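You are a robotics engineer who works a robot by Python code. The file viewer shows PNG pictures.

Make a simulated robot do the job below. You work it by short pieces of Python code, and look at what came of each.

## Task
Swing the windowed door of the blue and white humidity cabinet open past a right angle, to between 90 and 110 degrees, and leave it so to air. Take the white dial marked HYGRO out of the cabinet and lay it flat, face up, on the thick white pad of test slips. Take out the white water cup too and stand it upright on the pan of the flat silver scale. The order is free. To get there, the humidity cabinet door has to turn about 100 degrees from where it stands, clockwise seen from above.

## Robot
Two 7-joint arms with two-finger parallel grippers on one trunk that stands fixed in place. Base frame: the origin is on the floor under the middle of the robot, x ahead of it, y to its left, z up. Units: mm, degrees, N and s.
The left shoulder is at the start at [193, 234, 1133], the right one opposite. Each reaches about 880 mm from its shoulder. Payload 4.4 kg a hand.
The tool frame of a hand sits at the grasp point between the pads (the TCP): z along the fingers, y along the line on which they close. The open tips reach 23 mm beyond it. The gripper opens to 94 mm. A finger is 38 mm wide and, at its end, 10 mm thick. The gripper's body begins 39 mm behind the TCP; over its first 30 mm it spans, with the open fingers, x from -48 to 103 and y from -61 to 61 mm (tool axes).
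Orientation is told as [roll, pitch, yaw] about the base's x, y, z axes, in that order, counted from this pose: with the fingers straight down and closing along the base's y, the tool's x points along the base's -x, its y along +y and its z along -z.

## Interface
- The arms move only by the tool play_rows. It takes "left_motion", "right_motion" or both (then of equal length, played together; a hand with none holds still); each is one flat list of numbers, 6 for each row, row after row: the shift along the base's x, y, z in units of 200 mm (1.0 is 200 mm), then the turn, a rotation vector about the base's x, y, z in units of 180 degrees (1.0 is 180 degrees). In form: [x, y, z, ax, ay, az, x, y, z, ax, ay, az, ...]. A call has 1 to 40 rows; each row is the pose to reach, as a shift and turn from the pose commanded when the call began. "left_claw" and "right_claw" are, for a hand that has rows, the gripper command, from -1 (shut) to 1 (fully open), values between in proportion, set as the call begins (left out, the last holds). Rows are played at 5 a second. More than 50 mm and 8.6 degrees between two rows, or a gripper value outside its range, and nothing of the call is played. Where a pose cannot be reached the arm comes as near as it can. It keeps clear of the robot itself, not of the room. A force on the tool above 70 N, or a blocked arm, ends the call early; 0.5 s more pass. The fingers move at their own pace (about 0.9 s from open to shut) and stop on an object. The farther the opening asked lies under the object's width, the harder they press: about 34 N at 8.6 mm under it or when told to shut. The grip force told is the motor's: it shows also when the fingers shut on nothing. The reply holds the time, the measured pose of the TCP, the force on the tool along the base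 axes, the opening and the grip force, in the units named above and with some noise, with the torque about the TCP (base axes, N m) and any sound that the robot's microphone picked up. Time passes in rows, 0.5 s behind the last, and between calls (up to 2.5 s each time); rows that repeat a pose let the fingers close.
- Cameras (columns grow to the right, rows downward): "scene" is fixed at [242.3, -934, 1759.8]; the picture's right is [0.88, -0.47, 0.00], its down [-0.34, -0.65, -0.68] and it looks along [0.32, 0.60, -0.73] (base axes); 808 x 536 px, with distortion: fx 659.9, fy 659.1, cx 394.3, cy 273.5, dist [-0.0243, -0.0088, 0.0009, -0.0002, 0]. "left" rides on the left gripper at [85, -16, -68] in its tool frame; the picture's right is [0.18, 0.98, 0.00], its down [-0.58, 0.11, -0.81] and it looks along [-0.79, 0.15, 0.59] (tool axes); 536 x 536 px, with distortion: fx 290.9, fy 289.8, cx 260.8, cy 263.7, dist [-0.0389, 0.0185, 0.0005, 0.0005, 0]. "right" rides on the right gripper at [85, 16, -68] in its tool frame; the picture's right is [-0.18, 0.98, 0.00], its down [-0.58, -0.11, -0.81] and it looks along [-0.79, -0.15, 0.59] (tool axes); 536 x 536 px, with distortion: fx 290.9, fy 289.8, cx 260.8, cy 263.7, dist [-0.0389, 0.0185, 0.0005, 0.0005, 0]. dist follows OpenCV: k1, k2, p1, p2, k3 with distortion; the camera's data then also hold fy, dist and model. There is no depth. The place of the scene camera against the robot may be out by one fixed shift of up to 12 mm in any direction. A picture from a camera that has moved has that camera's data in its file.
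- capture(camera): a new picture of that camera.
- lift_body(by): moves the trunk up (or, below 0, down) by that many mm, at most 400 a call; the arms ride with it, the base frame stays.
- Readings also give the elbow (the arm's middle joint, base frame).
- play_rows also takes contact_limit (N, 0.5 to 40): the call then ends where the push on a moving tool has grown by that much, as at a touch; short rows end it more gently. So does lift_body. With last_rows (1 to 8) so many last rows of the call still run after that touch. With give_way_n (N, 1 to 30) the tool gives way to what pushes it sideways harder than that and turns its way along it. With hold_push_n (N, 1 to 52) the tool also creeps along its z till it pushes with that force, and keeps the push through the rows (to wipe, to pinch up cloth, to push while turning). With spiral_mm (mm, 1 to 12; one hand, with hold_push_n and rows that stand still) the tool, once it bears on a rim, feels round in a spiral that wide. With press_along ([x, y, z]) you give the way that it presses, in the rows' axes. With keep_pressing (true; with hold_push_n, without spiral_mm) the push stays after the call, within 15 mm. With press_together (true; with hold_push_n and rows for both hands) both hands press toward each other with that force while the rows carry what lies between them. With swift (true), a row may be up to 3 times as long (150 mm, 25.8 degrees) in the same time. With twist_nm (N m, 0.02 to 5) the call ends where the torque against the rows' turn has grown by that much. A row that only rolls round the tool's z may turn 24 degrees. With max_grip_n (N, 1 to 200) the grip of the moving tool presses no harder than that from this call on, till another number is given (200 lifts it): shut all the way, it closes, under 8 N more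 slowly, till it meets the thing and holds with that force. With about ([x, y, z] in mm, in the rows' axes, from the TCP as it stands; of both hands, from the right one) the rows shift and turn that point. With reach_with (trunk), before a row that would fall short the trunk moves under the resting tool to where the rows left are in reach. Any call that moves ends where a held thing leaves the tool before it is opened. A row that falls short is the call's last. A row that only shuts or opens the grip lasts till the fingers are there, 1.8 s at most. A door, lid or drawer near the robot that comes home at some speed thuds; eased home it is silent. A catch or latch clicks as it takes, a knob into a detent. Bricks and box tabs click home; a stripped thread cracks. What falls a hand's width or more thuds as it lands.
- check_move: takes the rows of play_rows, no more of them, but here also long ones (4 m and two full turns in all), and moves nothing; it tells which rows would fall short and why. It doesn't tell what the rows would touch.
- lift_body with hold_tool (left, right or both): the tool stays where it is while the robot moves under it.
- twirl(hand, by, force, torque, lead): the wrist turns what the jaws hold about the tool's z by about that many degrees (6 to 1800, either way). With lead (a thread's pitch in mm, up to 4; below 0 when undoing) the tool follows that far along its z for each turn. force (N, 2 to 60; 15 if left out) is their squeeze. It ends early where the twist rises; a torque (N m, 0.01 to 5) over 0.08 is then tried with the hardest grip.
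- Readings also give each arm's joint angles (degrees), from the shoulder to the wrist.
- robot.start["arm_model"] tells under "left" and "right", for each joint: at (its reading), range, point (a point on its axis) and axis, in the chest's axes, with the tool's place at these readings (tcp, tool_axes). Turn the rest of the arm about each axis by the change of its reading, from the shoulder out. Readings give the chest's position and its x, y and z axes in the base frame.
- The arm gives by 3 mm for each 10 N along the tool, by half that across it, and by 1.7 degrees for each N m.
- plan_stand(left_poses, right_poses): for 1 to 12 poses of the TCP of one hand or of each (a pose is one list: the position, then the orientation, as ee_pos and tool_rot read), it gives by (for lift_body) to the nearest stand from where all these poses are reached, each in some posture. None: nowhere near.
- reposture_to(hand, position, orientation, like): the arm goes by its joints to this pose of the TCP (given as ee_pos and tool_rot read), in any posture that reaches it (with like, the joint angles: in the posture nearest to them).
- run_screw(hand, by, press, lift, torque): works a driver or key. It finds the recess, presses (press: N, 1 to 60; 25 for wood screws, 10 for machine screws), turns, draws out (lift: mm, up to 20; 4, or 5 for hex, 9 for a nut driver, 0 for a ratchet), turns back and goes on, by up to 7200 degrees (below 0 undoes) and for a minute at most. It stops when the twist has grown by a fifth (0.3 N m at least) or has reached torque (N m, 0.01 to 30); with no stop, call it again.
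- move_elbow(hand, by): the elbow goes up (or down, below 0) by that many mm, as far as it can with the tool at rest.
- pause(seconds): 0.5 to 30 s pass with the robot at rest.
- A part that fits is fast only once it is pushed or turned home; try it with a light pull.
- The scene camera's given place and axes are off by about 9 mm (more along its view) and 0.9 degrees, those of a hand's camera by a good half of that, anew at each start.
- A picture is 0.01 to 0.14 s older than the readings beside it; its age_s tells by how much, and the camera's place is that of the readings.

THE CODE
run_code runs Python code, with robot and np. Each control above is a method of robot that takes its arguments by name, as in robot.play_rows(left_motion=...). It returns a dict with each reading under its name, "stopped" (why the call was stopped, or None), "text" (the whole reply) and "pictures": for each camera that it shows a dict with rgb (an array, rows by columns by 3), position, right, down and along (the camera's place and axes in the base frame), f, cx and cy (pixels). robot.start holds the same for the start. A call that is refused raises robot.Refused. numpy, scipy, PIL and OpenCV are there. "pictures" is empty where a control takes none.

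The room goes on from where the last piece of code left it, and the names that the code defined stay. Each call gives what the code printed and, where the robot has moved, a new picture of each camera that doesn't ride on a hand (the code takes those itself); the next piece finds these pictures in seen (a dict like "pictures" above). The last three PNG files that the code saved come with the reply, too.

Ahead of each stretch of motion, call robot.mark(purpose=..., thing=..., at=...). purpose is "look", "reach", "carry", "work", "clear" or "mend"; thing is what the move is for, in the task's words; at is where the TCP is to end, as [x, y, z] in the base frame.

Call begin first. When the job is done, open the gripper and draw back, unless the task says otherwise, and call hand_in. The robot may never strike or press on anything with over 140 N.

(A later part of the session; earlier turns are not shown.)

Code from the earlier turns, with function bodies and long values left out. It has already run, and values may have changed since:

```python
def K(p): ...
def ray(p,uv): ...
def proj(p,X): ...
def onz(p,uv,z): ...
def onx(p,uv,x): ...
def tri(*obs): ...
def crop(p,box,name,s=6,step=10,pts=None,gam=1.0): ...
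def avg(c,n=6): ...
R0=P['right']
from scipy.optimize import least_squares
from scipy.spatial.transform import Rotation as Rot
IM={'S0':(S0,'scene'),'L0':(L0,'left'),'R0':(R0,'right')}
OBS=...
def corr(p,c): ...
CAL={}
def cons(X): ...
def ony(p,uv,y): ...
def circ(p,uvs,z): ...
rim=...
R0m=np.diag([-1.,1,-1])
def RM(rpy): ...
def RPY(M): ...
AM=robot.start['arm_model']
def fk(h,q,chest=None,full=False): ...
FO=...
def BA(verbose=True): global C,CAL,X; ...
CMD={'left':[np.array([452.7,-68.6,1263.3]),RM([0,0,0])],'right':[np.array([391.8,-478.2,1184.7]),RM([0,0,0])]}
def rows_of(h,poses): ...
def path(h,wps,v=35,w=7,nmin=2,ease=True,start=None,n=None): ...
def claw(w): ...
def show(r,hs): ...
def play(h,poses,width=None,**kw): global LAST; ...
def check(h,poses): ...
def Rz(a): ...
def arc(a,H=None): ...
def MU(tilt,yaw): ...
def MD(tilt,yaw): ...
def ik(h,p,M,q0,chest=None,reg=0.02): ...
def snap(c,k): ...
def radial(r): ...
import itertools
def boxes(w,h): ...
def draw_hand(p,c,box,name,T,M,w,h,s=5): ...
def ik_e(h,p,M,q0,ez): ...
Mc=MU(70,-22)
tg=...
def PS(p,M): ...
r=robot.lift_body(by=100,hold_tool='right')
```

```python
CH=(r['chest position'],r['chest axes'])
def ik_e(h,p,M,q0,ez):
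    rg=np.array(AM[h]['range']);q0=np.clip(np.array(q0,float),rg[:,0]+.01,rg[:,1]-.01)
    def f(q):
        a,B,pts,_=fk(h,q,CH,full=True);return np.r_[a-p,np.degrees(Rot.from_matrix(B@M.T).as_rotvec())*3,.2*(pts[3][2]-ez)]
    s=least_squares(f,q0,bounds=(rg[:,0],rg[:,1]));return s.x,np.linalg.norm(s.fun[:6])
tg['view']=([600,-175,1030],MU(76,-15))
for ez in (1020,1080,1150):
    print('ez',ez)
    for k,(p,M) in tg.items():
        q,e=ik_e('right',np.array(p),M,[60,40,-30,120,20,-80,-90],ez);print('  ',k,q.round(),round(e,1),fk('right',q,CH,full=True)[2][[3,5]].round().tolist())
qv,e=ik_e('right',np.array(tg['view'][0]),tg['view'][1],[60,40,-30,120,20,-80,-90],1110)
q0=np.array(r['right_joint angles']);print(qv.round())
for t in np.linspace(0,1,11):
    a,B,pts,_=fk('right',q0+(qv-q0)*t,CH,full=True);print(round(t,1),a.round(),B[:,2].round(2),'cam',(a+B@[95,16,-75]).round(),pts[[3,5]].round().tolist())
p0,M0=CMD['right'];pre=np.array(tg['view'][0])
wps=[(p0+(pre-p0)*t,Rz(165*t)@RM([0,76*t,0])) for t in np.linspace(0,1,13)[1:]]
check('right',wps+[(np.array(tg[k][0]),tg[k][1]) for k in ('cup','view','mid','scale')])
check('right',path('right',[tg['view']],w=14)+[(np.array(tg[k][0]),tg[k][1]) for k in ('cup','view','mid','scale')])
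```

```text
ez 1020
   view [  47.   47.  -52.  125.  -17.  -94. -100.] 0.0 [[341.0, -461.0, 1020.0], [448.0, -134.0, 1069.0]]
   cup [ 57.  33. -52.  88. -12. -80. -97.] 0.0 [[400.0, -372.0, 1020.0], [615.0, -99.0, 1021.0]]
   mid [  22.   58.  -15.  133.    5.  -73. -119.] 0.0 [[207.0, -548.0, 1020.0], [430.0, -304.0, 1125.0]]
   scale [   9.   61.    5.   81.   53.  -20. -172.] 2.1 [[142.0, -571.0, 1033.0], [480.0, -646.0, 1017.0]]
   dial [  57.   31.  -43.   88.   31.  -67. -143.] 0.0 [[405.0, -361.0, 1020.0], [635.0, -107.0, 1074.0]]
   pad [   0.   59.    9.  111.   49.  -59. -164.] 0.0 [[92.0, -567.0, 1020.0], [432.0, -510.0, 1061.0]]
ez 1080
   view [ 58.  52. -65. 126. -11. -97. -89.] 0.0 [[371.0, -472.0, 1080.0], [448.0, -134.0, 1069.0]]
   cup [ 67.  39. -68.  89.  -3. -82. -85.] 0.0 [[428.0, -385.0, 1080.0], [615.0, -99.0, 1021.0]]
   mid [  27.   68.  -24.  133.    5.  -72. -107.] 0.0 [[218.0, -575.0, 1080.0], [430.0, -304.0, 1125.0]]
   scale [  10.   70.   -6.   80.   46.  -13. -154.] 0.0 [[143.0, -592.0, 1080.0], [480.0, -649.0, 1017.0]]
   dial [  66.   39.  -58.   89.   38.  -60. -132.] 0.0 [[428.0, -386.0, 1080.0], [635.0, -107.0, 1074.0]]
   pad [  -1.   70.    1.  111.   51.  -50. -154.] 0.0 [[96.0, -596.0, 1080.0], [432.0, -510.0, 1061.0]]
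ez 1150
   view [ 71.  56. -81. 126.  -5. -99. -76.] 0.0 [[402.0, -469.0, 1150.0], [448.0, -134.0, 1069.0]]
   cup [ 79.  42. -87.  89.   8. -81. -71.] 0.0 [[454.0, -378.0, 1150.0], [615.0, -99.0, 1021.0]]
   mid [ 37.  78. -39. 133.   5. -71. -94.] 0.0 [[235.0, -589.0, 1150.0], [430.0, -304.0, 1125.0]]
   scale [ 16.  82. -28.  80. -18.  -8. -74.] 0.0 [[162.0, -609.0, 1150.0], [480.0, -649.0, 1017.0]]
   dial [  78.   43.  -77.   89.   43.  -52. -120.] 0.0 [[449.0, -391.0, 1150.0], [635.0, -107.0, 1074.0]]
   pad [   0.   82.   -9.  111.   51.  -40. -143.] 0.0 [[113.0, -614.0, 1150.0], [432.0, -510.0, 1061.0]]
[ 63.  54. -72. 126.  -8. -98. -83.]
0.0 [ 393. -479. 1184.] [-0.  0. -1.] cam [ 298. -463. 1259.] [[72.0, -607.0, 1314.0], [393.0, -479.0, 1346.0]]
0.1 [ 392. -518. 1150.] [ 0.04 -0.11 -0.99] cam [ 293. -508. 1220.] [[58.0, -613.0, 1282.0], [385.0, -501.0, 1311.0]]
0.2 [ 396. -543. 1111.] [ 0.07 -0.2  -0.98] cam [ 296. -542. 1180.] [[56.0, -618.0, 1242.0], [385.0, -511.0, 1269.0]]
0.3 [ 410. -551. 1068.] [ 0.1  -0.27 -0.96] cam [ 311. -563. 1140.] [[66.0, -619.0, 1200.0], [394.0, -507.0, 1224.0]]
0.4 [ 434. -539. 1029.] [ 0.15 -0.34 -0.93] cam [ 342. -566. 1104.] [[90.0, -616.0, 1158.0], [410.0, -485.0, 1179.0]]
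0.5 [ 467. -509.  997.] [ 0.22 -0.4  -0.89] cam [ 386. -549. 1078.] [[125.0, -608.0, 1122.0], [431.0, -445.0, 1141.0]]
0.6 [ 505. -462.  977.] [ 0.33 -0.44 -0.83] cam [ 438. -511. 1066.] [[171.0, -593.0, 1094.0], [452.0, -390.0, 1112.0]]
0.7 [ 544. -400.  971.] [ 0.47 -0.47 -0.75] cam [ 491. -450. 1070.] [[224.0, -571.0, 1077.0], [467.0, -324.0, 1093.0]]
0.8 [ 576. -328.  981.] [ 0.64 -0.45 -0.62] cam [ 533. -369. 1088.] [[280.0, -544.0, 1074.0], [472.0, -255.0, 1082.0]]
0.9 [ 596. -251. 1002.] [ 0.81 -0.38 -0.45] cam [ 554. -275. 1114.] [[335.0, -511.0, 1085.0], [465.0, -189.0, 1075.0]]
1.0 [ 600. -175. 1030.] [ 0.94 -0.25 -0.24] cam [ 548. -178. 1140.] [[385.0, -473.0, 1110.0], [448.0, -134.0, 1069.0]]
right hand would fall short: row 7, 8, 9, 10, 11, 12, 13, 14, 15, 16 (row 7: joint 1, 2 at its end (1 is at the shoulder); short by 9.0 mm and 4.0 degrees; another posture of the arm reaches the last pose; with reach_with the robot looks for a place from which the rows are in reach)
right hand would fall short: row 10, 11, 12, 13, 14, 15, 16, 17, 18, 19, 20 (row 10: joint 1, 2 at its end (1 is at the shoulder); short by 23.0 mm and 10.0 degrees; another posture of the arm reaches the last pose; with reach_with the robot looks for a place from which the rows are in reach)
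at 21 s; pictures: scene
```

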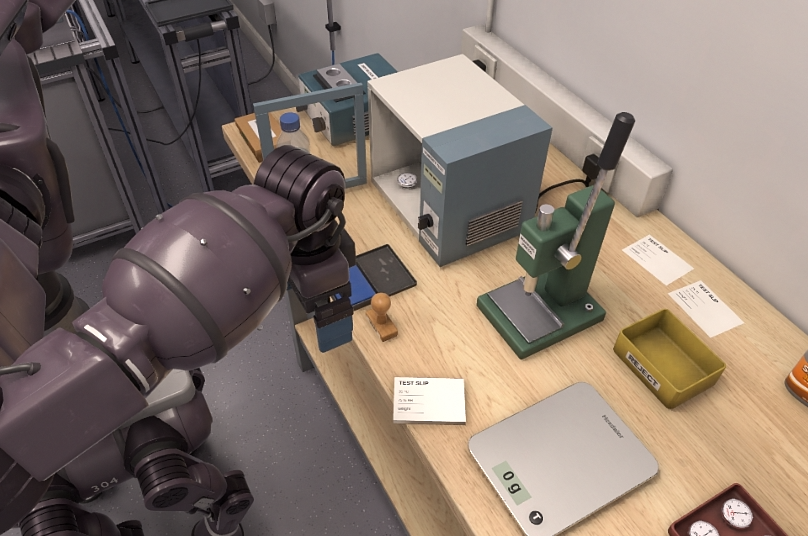

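```python
for p,M,ez in [([550,-250,1140],MU(72,-15),1120),([560,-220,1130],MU(76,-15),1140),([510,-320,1130],MU(50,-40),1130)]:
    qv,e=ik_e('right',np.array(p),M,[60,40,-30,120,20,-80,-90],ez);print(p,qv.round(),e)
    for t in np.linspace(0.2,1,9):
        a,B,pts,_=fk('right',q0+(qv-q0)*t,CH,full=True)
        V=np.concatenate([np.array(list(itertools.product(*b))) for b in boxes(94,'right').values()])@B.T+a
        print('  ',round(t,1),a.round(),'low',V[:,2].min().round(),pts[[3,5]].round().tolist())
```

```text
[550, -250, 1140] [  51.   65.  -40.  142.    8.  -99. -100.] 4.4793972909030105e-13
   0.2 [ 397. -516. 1139.] low 1104.0 [[60.0, -617.0, 1259.0], [379.0, -484.0, 1297.0]]
   0.3 [ 408. -519. 1117.] low 1076.0 [[67.0, -619.0, 1227.0], [380.0, -475.0, 1270.0]]
   0.4 [ 426. -511. 1097.] low 1051.0 [[83.0, -620.0, 1195.0], [386.0, -457.0, 1244.0]]
   0.5 [ 450. -491. 1082.] low 1033.0 [[108.0, -617.0, 1165.0], [395.0, -430.0, 1222.0]]
   0.6 [ 477. -459. 1076.] low 1024.0 [[141.0, -610.0, 1139.0], [405.0, -394.0, 1205.0]]
   0.7 [ 504. -417. 1078.] low 1027.0 [[180.0, -599.0, 1121.0], [412.0, -352.0, 1194.0]]
   0.8 [ 528. -367. 1091.] low 1043.0 [[224.0, -583.0, 1111.0], [415.0, -305.0, 1189.0]]
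   0.9 [ 545. -310. 1112.] low 1073.0 [[270.0, -563.0, 1110.0], [412.0, -256.0, 1188.0]]
   1.0 [ 550. -250. 1140.] low 1114.0 [[316.0, -539.0, 1120.0], [401.0, -210.0, 1190.0]]
[560, -220, 1130] [  60.   64.  -54.  140.    2. -101.  -93.] 4.1608401632952516e-13
   0.2 [ 398. -520. 1131.] low 1096.0 [[62.0, -617.0, 1255.0], [382.0, -487.0, 1289.0]]
   0.3 [ 411. -523. 1105.] low 1064.0 [[72.0, -620.0, 1220.0], [386.0, -477.0, 1258.0]]
   0.4 [ 431. -512. 1081.] low 1035.0 [[92.0, -619.0, 1186.0], [395.0, -456.0, 1229.0]]
   0.5 [ 459. -488. 1064.] low 1015.0 [[122.0, -615.0, 1156.0], [407.0, -423.0, 1204.0]]
   0.6 [ 489. -451. 1057.] low 1005.0 [[160.0, -606.0, 1132.0], [419.0, -381.0, 1186.0]]
   0.7 [ 519. -402. 1061.] low 1009.0 [[205.0, -592.0, 1118.0], [428.0, -332.0, 1175.0]]
   0.8 [ 543. -345. 1076.] low 1028.0 [[254.0, -572.0, 1113.0], [429.0, -279.0, 1170.0]]
   0.9 [ 558. -283. 1100.] low 1061.0 [[303.0, -548.0, 1121.0], [423.0, -226.0, 1169.0]]
   1.0 [ 560. -220. 1130.] low 1098.0 [[349.0, -520.0, 1140.0], [408.0, -179.0, 1169.0]]
[510, -320, 1130] [  51.   73.  -33.  140.   39. -115.  -83.] 5.289413280985811
   0.2 [ 389. -502. 1150.] low 1118.0 [[67.0, -616.0, 1267.0], [383.0, -478.0, 1310.0]]
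   0.3 [ 395. -502. 1132.] low 1096.0 [[75.0, -619.0, 1241.0], [384.0, -469.0, 1290.0]]
   0.4 [ 405. -495. 1115.] low 1077.0 [[90.0, -620.0, 1215.0], [389.0, -453.0, 1271.0]]
   0.5 [ 421. -481. 1103.] low 1062.0 [[113.0, -619.0, 1191.0], [397.0, -431.0, 1255.0]]
   0.6 [ 440. -459. 1095.] low 1052.0 [[142.0, -615.0, 1171.0], [406.0, -401.0, 1243.0]]
   0.7 [ 461. -431. 1094.] low 1050.0 [[176.0, -607.0, 1157.0], [414.0, -366.0, 1235.0]]
   0.8 [ 481. -398. 1099.] low 1057.0 [[215.0, -596.0, 1151.0], [419.0, -327.0, 1231.0]]
   0.9 [ 498. -361. 1111.] low 1073.0 [[255.0, -582.0, 1152.0], [419.0, -286.0, 1231.0]]
   1.0 [ 511. -322. 1129.] low 1098.0 [[294.0, -564.0, 1162.0], [413.0, -246.0, 1233.0]]
at 21 s; pictures: none, as the robot has not moved
```

```python
p=np.array([545.,-260,1135]);M=MU(72,-17)
qv,e=ik_e('right',p,M,[60,40,-30,120,20,-80,-90],1125);print(qv.round(),e)
robot.mark(purpose='reach',thing='white water cup',at=[756.,-156.,966.])
try:
    r=robot.reposture_to(hand='right',position=[float(v) for v in p],orientation=[float(v) for v in RPY(M)],like=[float(v) for v in qv]);LAST=r
    CMD['right']=[p,M];show(r,['right'])
    R2=snap('right','R2');crop(R2,(0,0,536,400),'a.png',s=2,step=20)
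    view=(np.array([635.,-168,995]),MU(72,-18))
    check('right',path('right',[view])+[(np.array(tg[k][0]),tg[k][1]) for k in ('cup','view','mid','scale')])
except robot.Refused as e: print('refused',e)
```

```text
[  50.   67.  -41.  142.    7. -100.  -98.] 7.346169071593801e-13
t 26.6 stopped None
right ee_pos=[545.0, -259.9, 1135.8] tool_rot=[0.7, 72.1, 163.4] force=[0.2, -0.5, 0.8] ft_torque=[0.0, 0.01, 0.05] grip_width=94.0 finger_force=0.0 joint angles=[50.2, 66.6, -41.2, 142.3, 7.0, -100.5, -98.3] elbow=[309.8, -543.9, 1125.3] 
 cmd [ 545. -260. 1135.] [  0.  72. 163.]
['trunk travel left (down, up): [-225.0, 163.0]', 'chest position: [69.7, -1.0, 1216.8]', 'chest axes: [[0.9883, 0.0, -0.1523], [0.0, 1.0, 0.0], [0.1523, 0.0, 0.9883]]']
tcp by camera [ 544.1 -260.6 1137.3] [  0.7   72.04 163.52]
every row is in reach
at 27 s; pictures: scene, a.png
```

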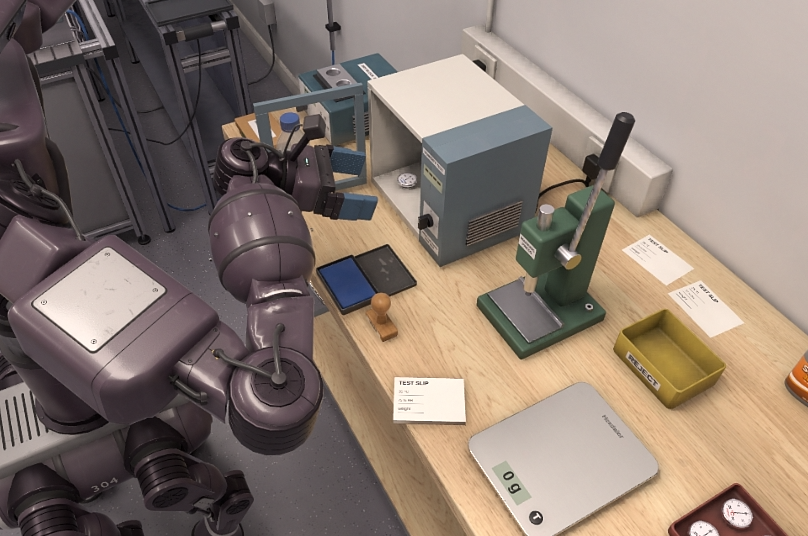

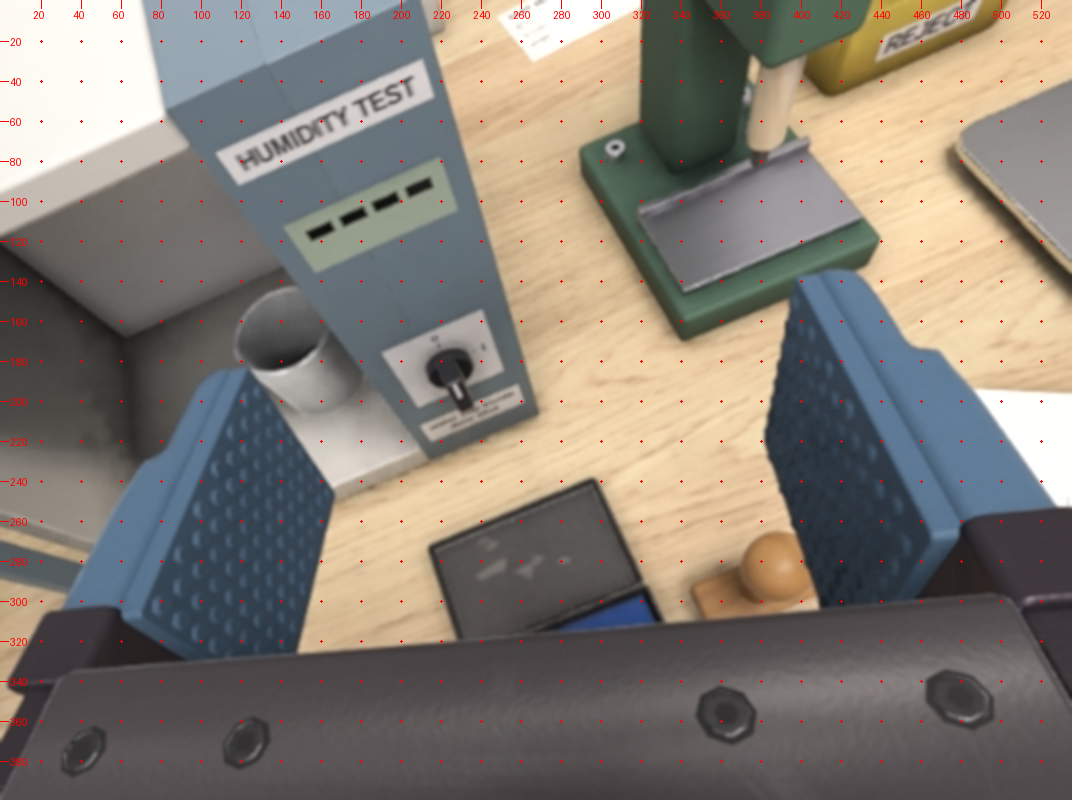

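```python
Mc=MU(70,-22)
ps=path('right',[([600,-175,1040],MU(71,-20)),([672,-146,984],Mc)],v=26)
c=check('right',ps)
if 'every row' in c['text']:
    robot.mark(purpose='reach',thing='white water cup',at=[756.,-156.,966.])
    r=play('right',ps,width=68)
    R3=snap('right','R3');S6=snap('scene','S6');crop(R3,(0,0,536,340),'a.png',s=3,step=20)
    crop(R2,(50,20,440,320),'b.png',s=4,step=10)
```

```text
every row is in reach
t 29.5 stopped None
right ee_pos=[672.2, -146.1, 982.3] tool_rot=[0.3, 69.9, 158.4] force=[0.3, -0.1, 0.2] ft_torque=[0.02, -0.01, 0.0] grip_width=68.0 finger_force=0.0 joint angles=[55.8, 38.9, -58.3, 106.1, -10.3, -93.4, -93.1] elbow=[386.0, -404.7, 1030.5] 
 cmd [ 672. -146.  984.] [  0.  70. 158.]
["right joints allow a turn about the tool's z of: [200.0, -150.0]", 'trunk travel left (down, up): [-225.0, 163.0]', 'chest position: [69.7, -0.9, 1216.8]', 'chest axes: [[0.9883, 0.0, -0.1524], [0.0, 1.0, 0.0], [0.1524, 0.0001, 0.9883]]']
tcp by camera [ 670.8 -145.5  984.1] [  0.31  69.97 158.51]
at 29 s; pictures: scene, a.png, b.png
```

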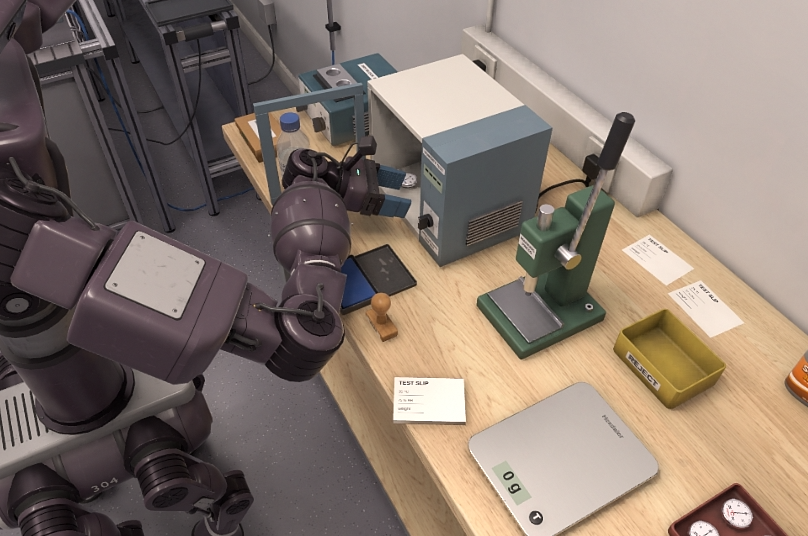

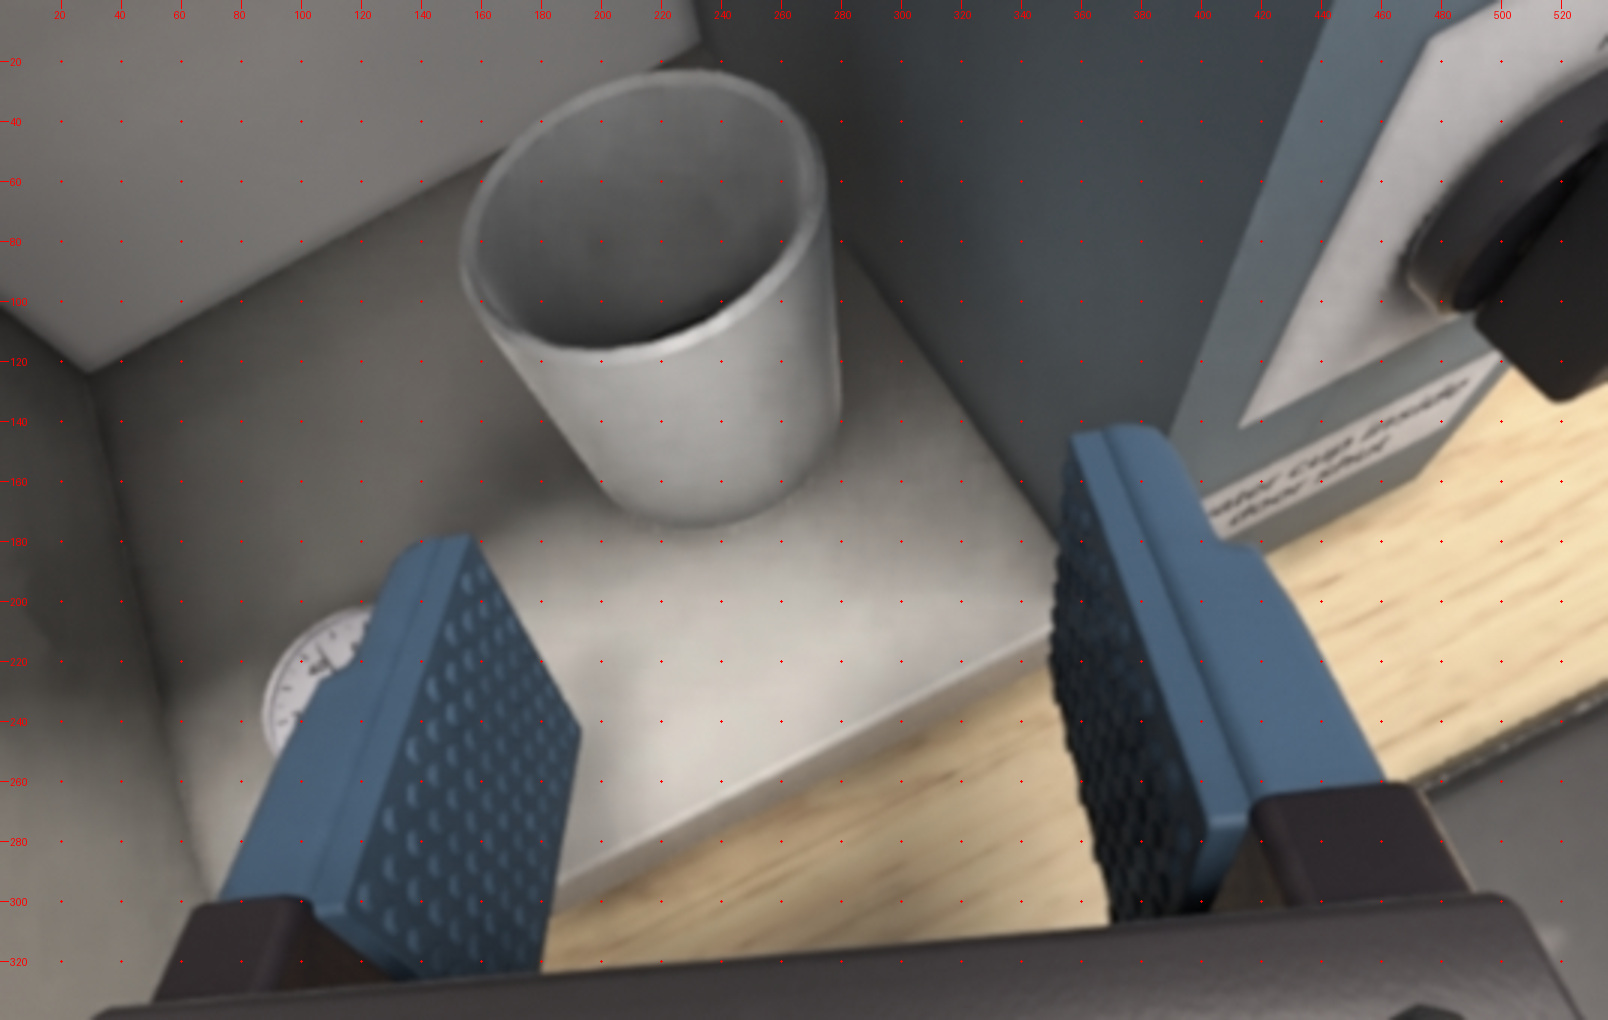

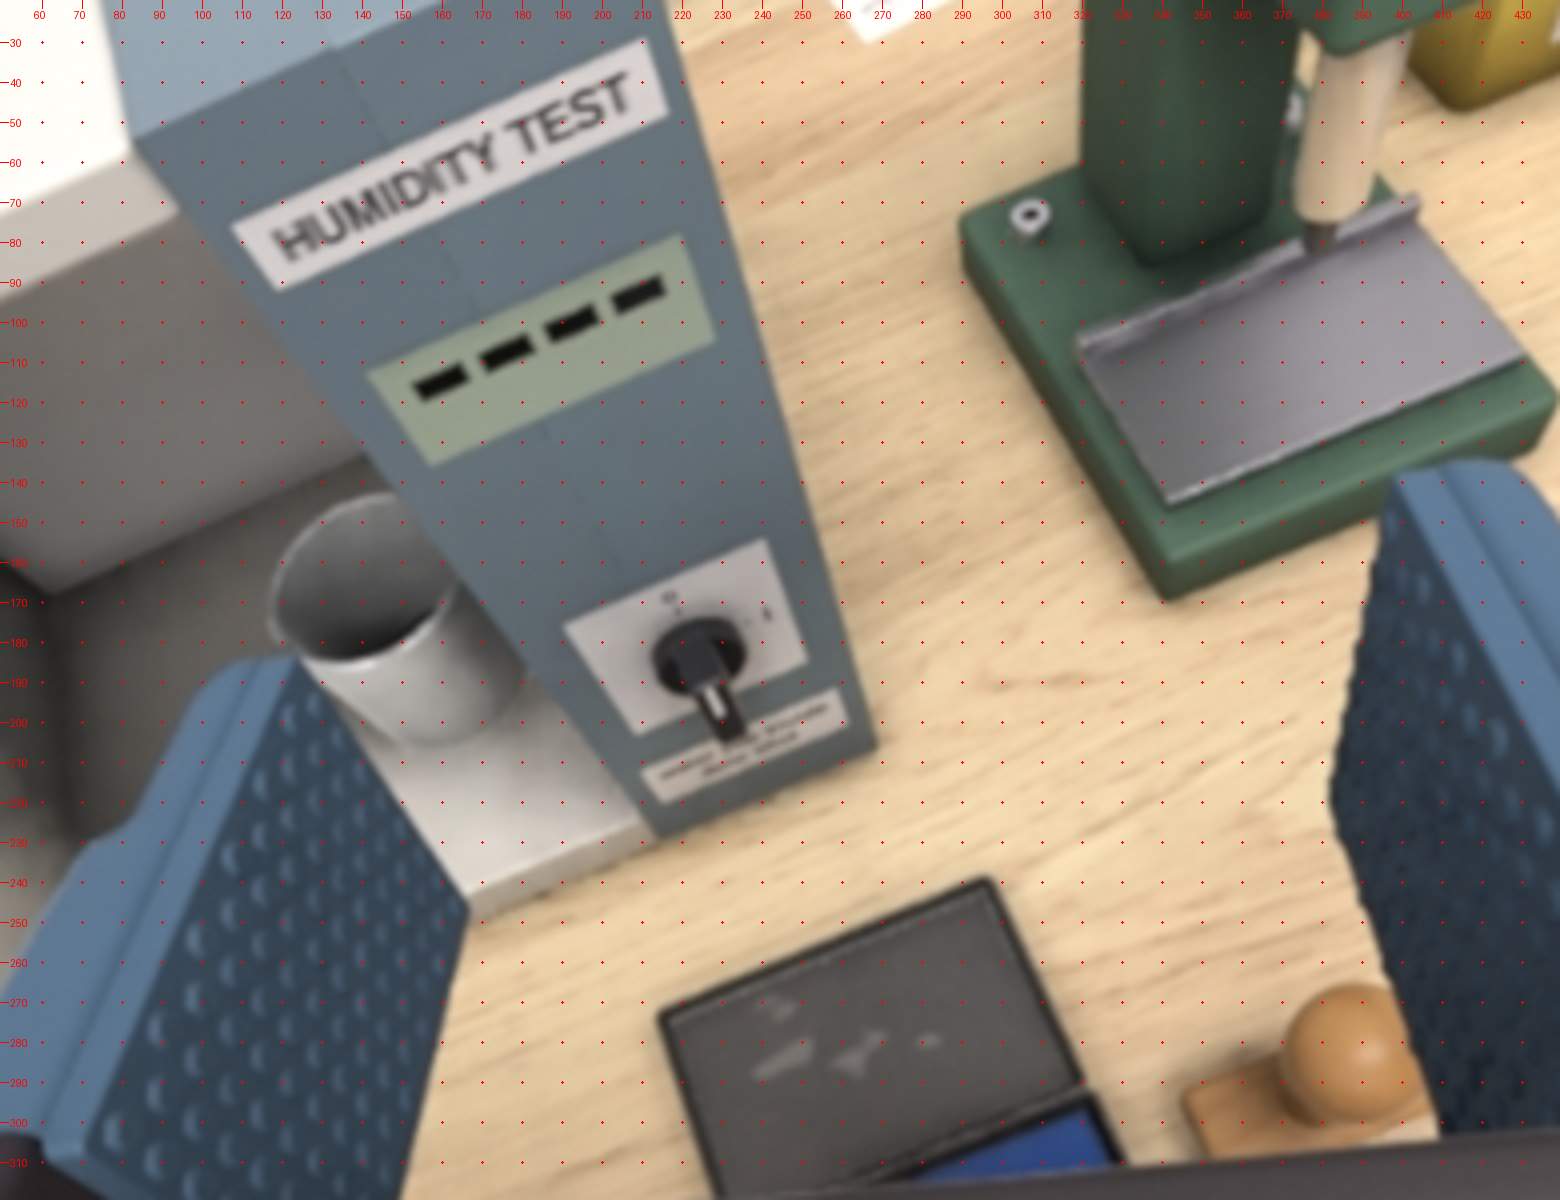

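```python
for n,uv in {'lid1':(213.5,273),'lid2':(297,238.3),'spot1':(281.7,279.7),'spot2':(263.5,283),'spot3':(245.5,284.5),'lcd1':(141,112.7),'lcd2':(228.3,104.3),'lcd3':(157.3,136),'plate1':(341.7,144.7),'plate2':(431,108)}.items(): OBS[n]['R2']=uv
OBS['backL']={'L0':(242,249.5),'R2':(62.5,168),'R3':(30,124)}
OBS['backR']={'L0':(157,240),'R3':(233.5,13)}
OBS['kp1']={'S0':(423.7,200),'L1':(294,79.7),'R2':(190,175.7),'R3':(476,12.5)}
OBS['kp2']={'L1':(280,97),'R2':(208.5,203.5),'R3':(412,143)}
OBS['kp3']={'S0':(437.3,238.5),'L1':(342.5,109.5),'R2':(251.5,184.5)}
OBS['cabBR']={'S0':(440,266.5),'R2':(269,206),'R3':(471.5,159.5)}
for k in list(IM):
    if not any(k in o for o in OBS.values()): del IM[k]
BA();S=C['S0'];L=C['L0']
c3=C['R3'];c2=C['R2']
rim3=[(153,84),(157,67),(168,50),(185,35),(205,25.5),(230,22.7),(250,26),(265,37),(274,55)]
rim3n=[(157,99),(175,114),(200,119.5),(225,115.5),(250,102),(268,82)]
rim2=[(116.3,172),(119,160),(128,149.5),(140,143.3),(149,142.7),(125,184),(138,186),(152,179),(162,168)]
for z in (970,973,976,979): print(z,circ(c3,rim3+rim3n,z),circ(c2,rim2,z),circ(L,rim,z))
for z in (918,920,922,924):
    print(z,'foot',circ(c3,[(202,164),(212,171.5),(228,175.5),(245,173),(262,165),(274,152),(279.5,138)],z),'wall',[onz(c3,uv,z)[:2].round(1).tolist() for uv in [(283,83),(320,134),(352,180)]],'front',[onz(c3,uv,z)[:2].round(1).tolist() for uv in [(186,296),(349,211)]],'left',[onz(c3,uv,z)[:2].round(1).tolist() for uv in [(30,124),(53,225),(68,290)]])
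print([onx(c3,uv,690).round(1) for uv in [(445,0),(390,143)]])
```

```text
scene [ 7.98 11.29 -5.69 -0.37  0.23  0.47] [2.24 2.81 2.26 0.16 0.12 0.12]
left [ 2.72  2.14 15.73 -0.12  0.23  0.12] [0.72 0.55 0.72 0.1  0.1  0.1 ]
right [-1.06  2.51 12.38  0.06  0.25 -0.02] [0.57 0.54 0.56 0.09 0.09 0.12]
dTL [ 680.7  -14.8 1132. ] [1.1 0.8 0.8] {'S0': 0.4, 'L0': 0.3}
dTR [ 680.8 -205.6 1131.8] [0.9 0.7 0.8] {'S0': 0.2, 'L0': 0.5}
dBL [680.8 -14.8 910.2] [1.1 0.8 1.5] {'S0': 0.7, 'L0': 0.4}
dBR [ 680.6 -206.5  910.3] [0.9 0.8 1.4] {'S0': 0.1, 'L0': 0.8}
bTL [ 691.6  -15.6 1132.1] [1.3 0.9 0.9] {'S0': 0.2, 'L0': 0.1}
hT [ 678.3 -196.2 1068.8] [0.9 0.7 1. ] {'S0': 0.2, 'L0': 0.3}
hB [ 678.4 -195.7  977.1] [0.9 0.7 1.3] {'S0': 0.2, 'L0': 0.4}
lid1 [ 636.3 -190.1  906.2] [0.6 0.5 1.1] {'S0': 0.5, 'L0': 0.4, 'R0': 0.3, 'L1': 0.7, 'R2': 0.4}
lid2 [ 636.1 -297.9  906.4] [0.8 0.7 1.2] {'S0': 0.6, 'L0': 0.3, 'R2': 0.4}
spot1 [ 597.3 -262.6  901.9] [0.6 0.6 1. ] {'S0': 0.2, 'L0': 0.0, 'L1': 0.2, 'R2': 0.2}
spot2 [ 600.9 -241.2  901.9] [0.6 0.5 1. ] {'S0': 0.2, 'L0': 0.1, 'R0': 0.8, 'L1': 0.3, 'R2': 0.9}
spot3 [ 609.  -221.9  901.6] [0.6 0.5 1. ] {'S0': 0.2, 'L0': 0.3, 'R0': 0.8, 'L1': 0.4, 'R2': 0.6}
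blue1 [ 560.1 -195.   911.6] [0.5 0.6 1.2] {'L0': 0.6, 'R0': 0.4, 'L1': 0.3}
pad1 [ 509.7 -451.9  909. ] [0.7 0.7 0.9] {'S0': 0.6, 'R0': 0.5, 'L1': 0.5}
pad2 [ 600.1 -504.8  909.4] [0.8 0.7 0.9] {'S0': 0.2, 'R0': 0.2, 'L1': 0.0}
pad3 [ 563.  -568.7  909.7] [0.9 0.8 0.9] {'S0': 0.1, 'R0': 0.4, 'L1': 0.3}
pad4 [ 471.8 -516.2  909.8] [0.7 0.7 1. ] {'S0': 0.3, 'R0': 0.2, 'L1': 0.3}
disp1 [ 552.4 -648.8  918.3] [1.1 1.  1.3] {'S0': 0.2, 'R0': 0.3}
disp2 [ 576.4 -649.3  918.4] [1.2 1.  1.3] {'S0': 0.4, 'R0': 0.6}
plate1 [ 716.4 -391.7  929.9] [0.8 0.6 0.9] {'S0': 0.2, 'R0': 0.2, 'L1': 0.2, 'R2': 0.2}
plate2 [ 716.6 -506.5  929.7] [1.1 0.8 0.9] {'S0': 0.4, 'R0': 0.2, 'R2': 0.3}
bolt [ 845.6 -494.7  929.3] [2.1 1.1 2. ] {'S0': 0.3, 'R0': 0.3}
lcd1 [ 689.9 -217.6 1089.6] [0.6 0.6 0.8] {'S0': 0.4, 'L1': 0.2, 'R2': 0.4}
lcd2 [ 689.6 -275.4 1068.3] [0.6 0.6 0.7] {'S0': 0.5, 'L1': 0.1, 'R2': 0.2}
lcd3 [ 689.9 -217.7 1067.7] [0.6 0.6 0.8] {'S0': 0.5, 'L1': 0.0, 'R2': 0.2}
backL [878.  -27.1 922.4] [2.8 1.5 2.1] {'L0': 0.2, 'R2': 0.1, 'R3': 0.1}
backR [ 872.7 -207.   926.6] [8.7 2.5 5.7] {'L0': 0.2, 'R3': 0.1}
kp1 [ 690.1 -221.6 1013.7] [0.6 0.6 0.7] {'S0': 0.5, 'L1': 0.4, 'R2': 0.2, 'R3': 0.1}
kp2 [ 690.3 -221.9  963. ] [0.6 0.6 1. ] {'L1': 0.4, 'R2': 0.6, 'R3': 0.0}
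kp3 [ 690.3 -271.8  963.8] [0.7 0.6 1.1] {'S0': 0.1, 'L1': 0.1, 'R2': 0.2}
cabBR [ 690.7 -283.9  905.2] [0.7 0.7 1. ] {'S0': 0.5, 'R2': 0.6, 'R3': 0.4}
[('L0', [0.7, 1.8]), ('L0', [0.5, 1.8]), ('L0', [-0.2, 1.9]), ('L0', [-1.9, 0.4]), ('L0', [-1.4, 0.3]), ('L0', [-1.9, -5.4]), ('S0', [-0.1, -1.0]), ('R0', [-0.6, -0.2]), ('R0', [0.2, 0.4]), ('R0', [-0.4, -2.1]), ('R0', [-0.6, 0.5]), ('R0', [-0.8, 0.2]), ('R0', [1.4, 0.6]), ('S0', [-0.2, -0.7])]
970 (array([ 774.2, -163.9]), np.float64(31.4), np.float64(0.3)) (array([ 774. , -161.6]), np.float64(30.4), np.float64(0.32)) (array([ 773.6, -164.1]), np.float64(30.0), np.float64(0.43))
973 (array([ 770.3, -163.4]), np.float64(30.5), np.float64(0.29)) (array([ 770.8, -162.8]), np.float64(30.0), np.float64(0.31)) (array([ 770.3, -163.3]), np.float64(29.8), np.float64(0.43))
976 (array([ 766.3, -162.8]), np.float64(29.6), np.float64(0.28)) (array([ 767.7, -164. ]), np.float64(29.7), np.float64(0.31)) (array([ 767. , -162.6]), np.float64(29.5), np.float64(0.42))
979 (array([ 762.3, -162.3]), np.float64(28.7), np.float64(0.27)) (array([ 764.6, -165.1]), np.float64(29.3), np.float64(0.31)) (array([ 763.7, -161.9]), np.float64(29.2), np.float64(0.42))
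918 foot (array([ 775.3, -163.8]), np.float64(29.2), np.float64(0.09)) wall [[798.5, -210.4], [747.3, -210.9], [708.6, -210.6]] front [[691.1, -93.4], [692.1, -199.0]] left [[885.0, -23.8], [782.7, -23.5], [731.1, -23.3]]
920 foot (array([ 773.5, -163.5]), np.float64(28.8), np.float64(0.09)) wall [[796.4, -209.6], [745.9, -210.0], [707.7, -209.8]] front [[690.4, -94.1], [691.4, -198.3]] left [[881.8, -25.3], [780.8, -25.0], [729.9, -24.9]]
922 foot (array([ 771.7, -163.3]), np.float64(28.4), np.float64(0.09)) wall [[794.3, -208.8], [744.4, -209.2], [706.7, -209.0]] front [[689.7, -94.7], [690.7, -197.6]] left [[878.7, -26.9], [778.9, -26.6], [728.7, -26.4]]
924 foot (array([ 769.9, -163.1]), np.float64(28.1), np.float64(0.09)) wall [[792.3, -207.9], [743.0, -208.3], [705.8, -208.1]] front [[689.0, -95.4], [689.9, -196.9]] left [[875.5, -28.4], [777.0, -28.1], [727.5, -28.0]]
[array([ 690. , -208.6, 1022. ]), array([ 690. , -208.6,  972.4])]
at 29 s; pictures: none, as the robot has not moved
```

```python
Mc=MU(73,-28);dc=Rz(-28)@[1,0,0];CUP=np.array([769,-163.2]);Gc=np.r_[CUP,963]-15.5*dc
for k,b in boxes(66,'right').items():
    V=np.array(list(itertools.product(*b)))@Mc.T+Gc;print(k,V.min(0).round(1),V.max(0).round(1))
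ent=Gc-38*dc+[0,0,2]
ps=path('right',[(ent,Mc)],v=14,w=3)
c=check('right',ps+[(Gc,Mc)])
if 'every row' in c['text']:
    robot.mark(purpose='reach',thing='white water cup',at=[float(v) for v in Gc])
    r=play('right',ps)
    R4=snap('right','R4')
    th=np.radians(np.arange(0,360,15))
    crop(R4,(0,0,536,340),'a.png',s=3,step=20,pts=proj(C['R4'],np.r_[np.c_[CUP[0]+30*np.cos(th),CUP[1]+30*np.sin(th),0*th+974.5],[[x,-208.8,922] for x in range(690,880,20)],np.c_[740.5+19*np.cos(th),-74+19*np.sin(th),0*th+934.5]]))
```

```text
palm [ 639.3 -188.8  949.5] [ 754.   -60.7 1017.1]
box [ 643.9 -144.1  935.2] [706.8 -82.8 969.8]
cam [ 678.2 -174.9 1047.9] [ 736.7 -122.3 1092.1]
flange [ 622.1 -149.8  955.9] [ 698.5  -61.  1035.9]
tip1 [ 732.8 -206.8  938.1] [ 764.1 -183.8  980.3]
fin1 [ 695.4 -201.4  944. ] [ 747.3 -164.9  992.6]
tip-1 [ 768.4 -139.7  938.1] [ 799.8 -116.7  980.3]
fin-1 [ 733.  -130.7  944. ] [784.8 -94.3 992.6]
every row is in reach
t 30.9 stopped None
right ee_pos=[721.2, -138.5, 964.8] tool_rot=[0.0, 73.1, 152.2] force=[0.4, 1.1, 0.3] ft_torque=[0.02, 0.02, -0.01] grip_width=68.0 finger_force=0.0 joint angles=[58.9, 32.6, -59.3, 91.7, -14.4, -91.6, -89.8] elbow=[407.5, -362.4, 1027.9] 
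 cmd [ 721.8 -138.1  965. ] [  0.  73. 152.]
["right joints allow a turn about the tool's z of: [230.0, -140.0]", 'trunk travel left (down, up): [-225.0, 163.0]', 'chest position: [69.8, -0.9, 1216.8]', 'chest axes: [[0.9883, 0.0, -0.1524], [0.0, 1.0, -0.0001], [0.1524, 0.0001, 0.9883]]']
tcp by camera [ 720.  -136.7  965.5] [  0.03  73.08 152.32]
at 31 s; pictures: scene, a.png
```

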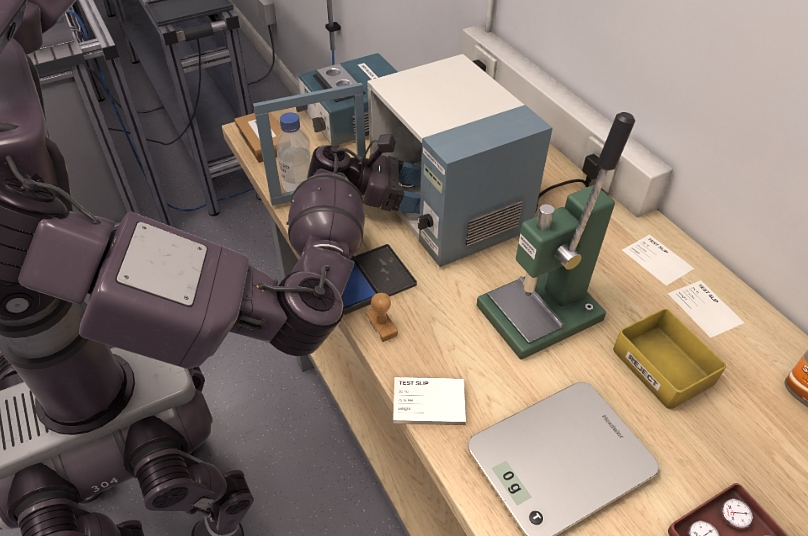

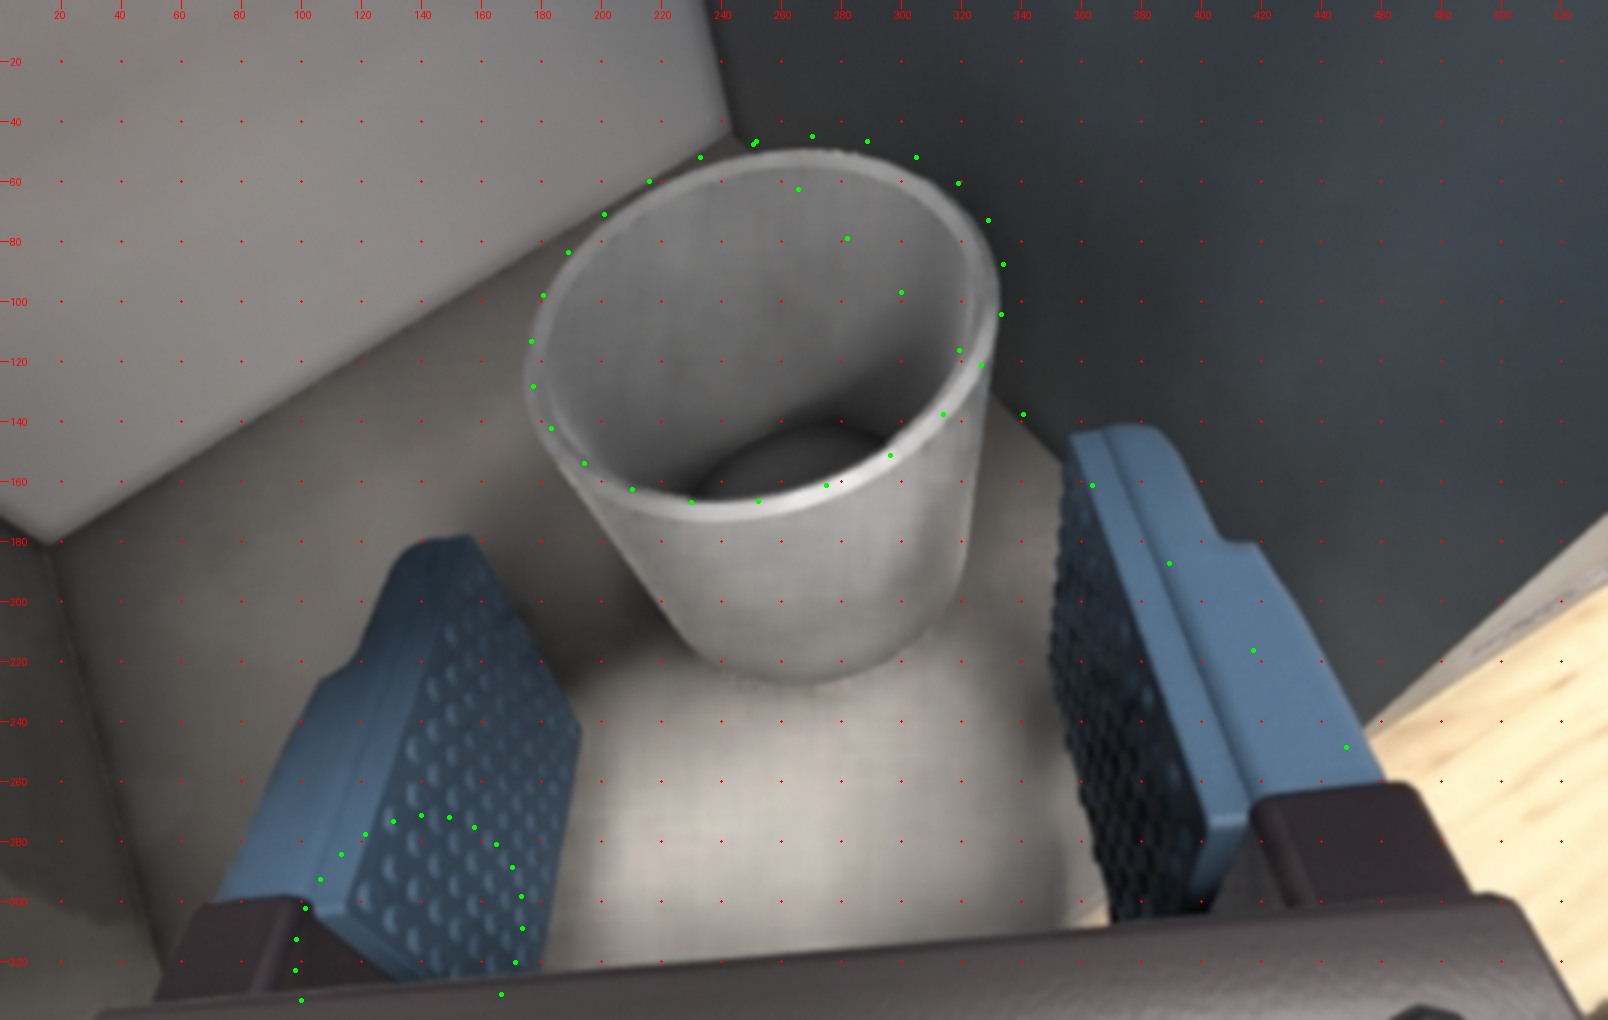

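```python
# camera pose in the tool frame, from the fingers
FP=[(94,FO['right'][:2]+FO['right'][3:]),(68,[(156.5,178),(193,242.5),(356.5,145),(349,222),(402,274.5)])]
T0=np.array([391.8,-478.2,1184.7])
def f(x):
    c=corr(R0,x);rr=[]
    for w,uv in FP:
        g=w/2;F=np.array([(18.2,-g,23),(-18.2,-g,23),(18.2,g,23),(-18.2,g,23),(18.6,g,-27)])@R0m.T+T0
        rr+=list((proj(c,F)-uv).ravel())
    return np.r_[rr,(x[3:]-CAL['right'][3:])/.1]
s=least_squares(f,CAL['right']);print(s.x.round(2),s.fun.round(1));cR=corr(R0,s.x)
def camat(p,T,M):
    q=dict(p);A=M@R0m.T;q['position']=T+A@(cR['position']-T0)
    for k in ('right','down','along'): q[k]=A@cR[k]
    return q
c4=camat(R4,CMD['right'][0],RM([0,73.08,152.25]));c3=camat(R3,np.array([672,-146,984.]),RM([.3,69.95,158.45]))
rim4=[(174,125),(179,103),(195,79),(220,60),(245,51.5),(272,49.5),(300,55),(320,69),(331,88),(332.5,105),(322,131),(300,153),(270,168.5),(238,173.3),(205,166),(183,149)]
for z in (972,974,976): print(z,circ(c4,rim4,z),circ(c3,rim3+rim3n,z))
print('foot',circ(c4,[(229,213),(243,223),(265,227.5),(290,222.5),(308,211),(319,195)],923))
print([onz(c4,uv,922).round(1) for uv in [(244,44),(331,132),(353,153),(16,181)]])
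```

```text
[-0.56  1.71 11.9   0.01  0.24 -0.03] [-0.8 -0.7  0.2 -0.  -0.5 -0.1 -0.7 -0.2  1.   0.2  0.5 -0.4  1.1  0.6 -0.9  0.4  0.1  1.7 -0.3 -0.8 -0.5 -0.1 -0. ]
972 (array([ 772.2, -164.6]), np.float64(30.9), np.float64(0.23)) (array([ 773.3, -165. ]), np.float64(30.9), np.float64(0.29))
974 (array([ 770. , -163.8]), np.float64(30.1), np.float64(0.23)) (array([ 770.7, -164.6]), np.float64(30.3), np.float64(0.28))
976 (array([ 767.8, -163. ]), np.float64(29.4), np.float64(0.22)) (array([ 768.1, -164.2]), np.float64(29.7), np.float64(0.27))
foot (array([ 771.7, -164.8]), np.float64(28.1), np.float64(0.07))
[array([ 878.6, -209.5,  922. ]), array([ 778.4, -209.3,  922. ]), array([ 759.6, -209.9,  922. ]), array([879.8, -28.3, 922. ])]
at 31 s; pictures: none, as the robot has not moved
```

```python
CUP=np.array([770,-163.8]);Gc=np.r_[CUP,962]-16*dc
robot.mark(purpose='reach',thing='white water cup',at=[float(v) for v in Gc])
r=play('right',path('right',[(Gc,Mc)],v=5,ease=False),width=65,contact_limit=6)
if r['stopped'] is None:
    r=play('right',[(Gc,Mc)],width=0,max_grip_n=16)
R5=snap('right','R5');crop(R5,(0,0,536,340),'a.png',s=3,step=20,gam=.7)
```

```text
t 33.0 stopped None
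right ee_pos=[755.6, -155.7, 962.9] tool_rot=[0.0, 73.2, 151.9] force=[0.3, 0.0, 0.2] ft_torque=[0.02, 0.01, 0.0] grip_width=64.9 finger_force=0.1 joint angles=[60.5, 32.6, -58.3, 84.9, -13.1, -85.7, -89.6] elbow=[412.8, -358.9, 1031.6] 
 cmd [ 755.9 -156.3  962. ] [  0.  73. 152.]
["right joints allow a turn about the tool's z of: [240.0, -140.0]", 'trunk travel left (down, up): [-225.0, 163.0]', 'chest position: [69.7, -0.9, 1216.8]', 'chest axes: [[0.9883, 0.0, -0.1524], [0.0, 1.0, -0.0001], [0.1524, 0.0001, 0.9883]]']
t 34.0 stopped None
right ee_pos=[755.5, -155.9, 963.0] tool_rot=[-0.1, 73.2, 151.9] force=[0.6, 0.2, 1.0] ft_torque=[0.0, -0.02, -0.02] grip_width=60.7 finger_force=16.6 joint angles=[60.5, 32.6, -58.3, 84.9, -13.2, -85.7, -89.6] elbow=[412.8, -358.9, 1031.6] 
 cmd [ 755.9 -156.3  962. ] [  0.  73. 152.]
['left_mean force: [-0.08, -0.07, 0.18]', 'right_mean force: [0.1, 0.0, 0.11]', "right joints allow a turn about the tool's z of: [240.0, -140.0]", 'trunk travel left (down, up): [-225.0, 163.0]', 'chest position: [69.7, -1.0, 1216.8]', 'chest axes: [[0.9883, 0.0, -0.1524], [0.0, 1.0, 0.0], [0.1524, 0.0, 0.9883]]']
tcp by camera [ 754.3 -155.2  964.5] [ -0.12  73.17 151.87]
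at 34 s; pictures: scene, a.png
```

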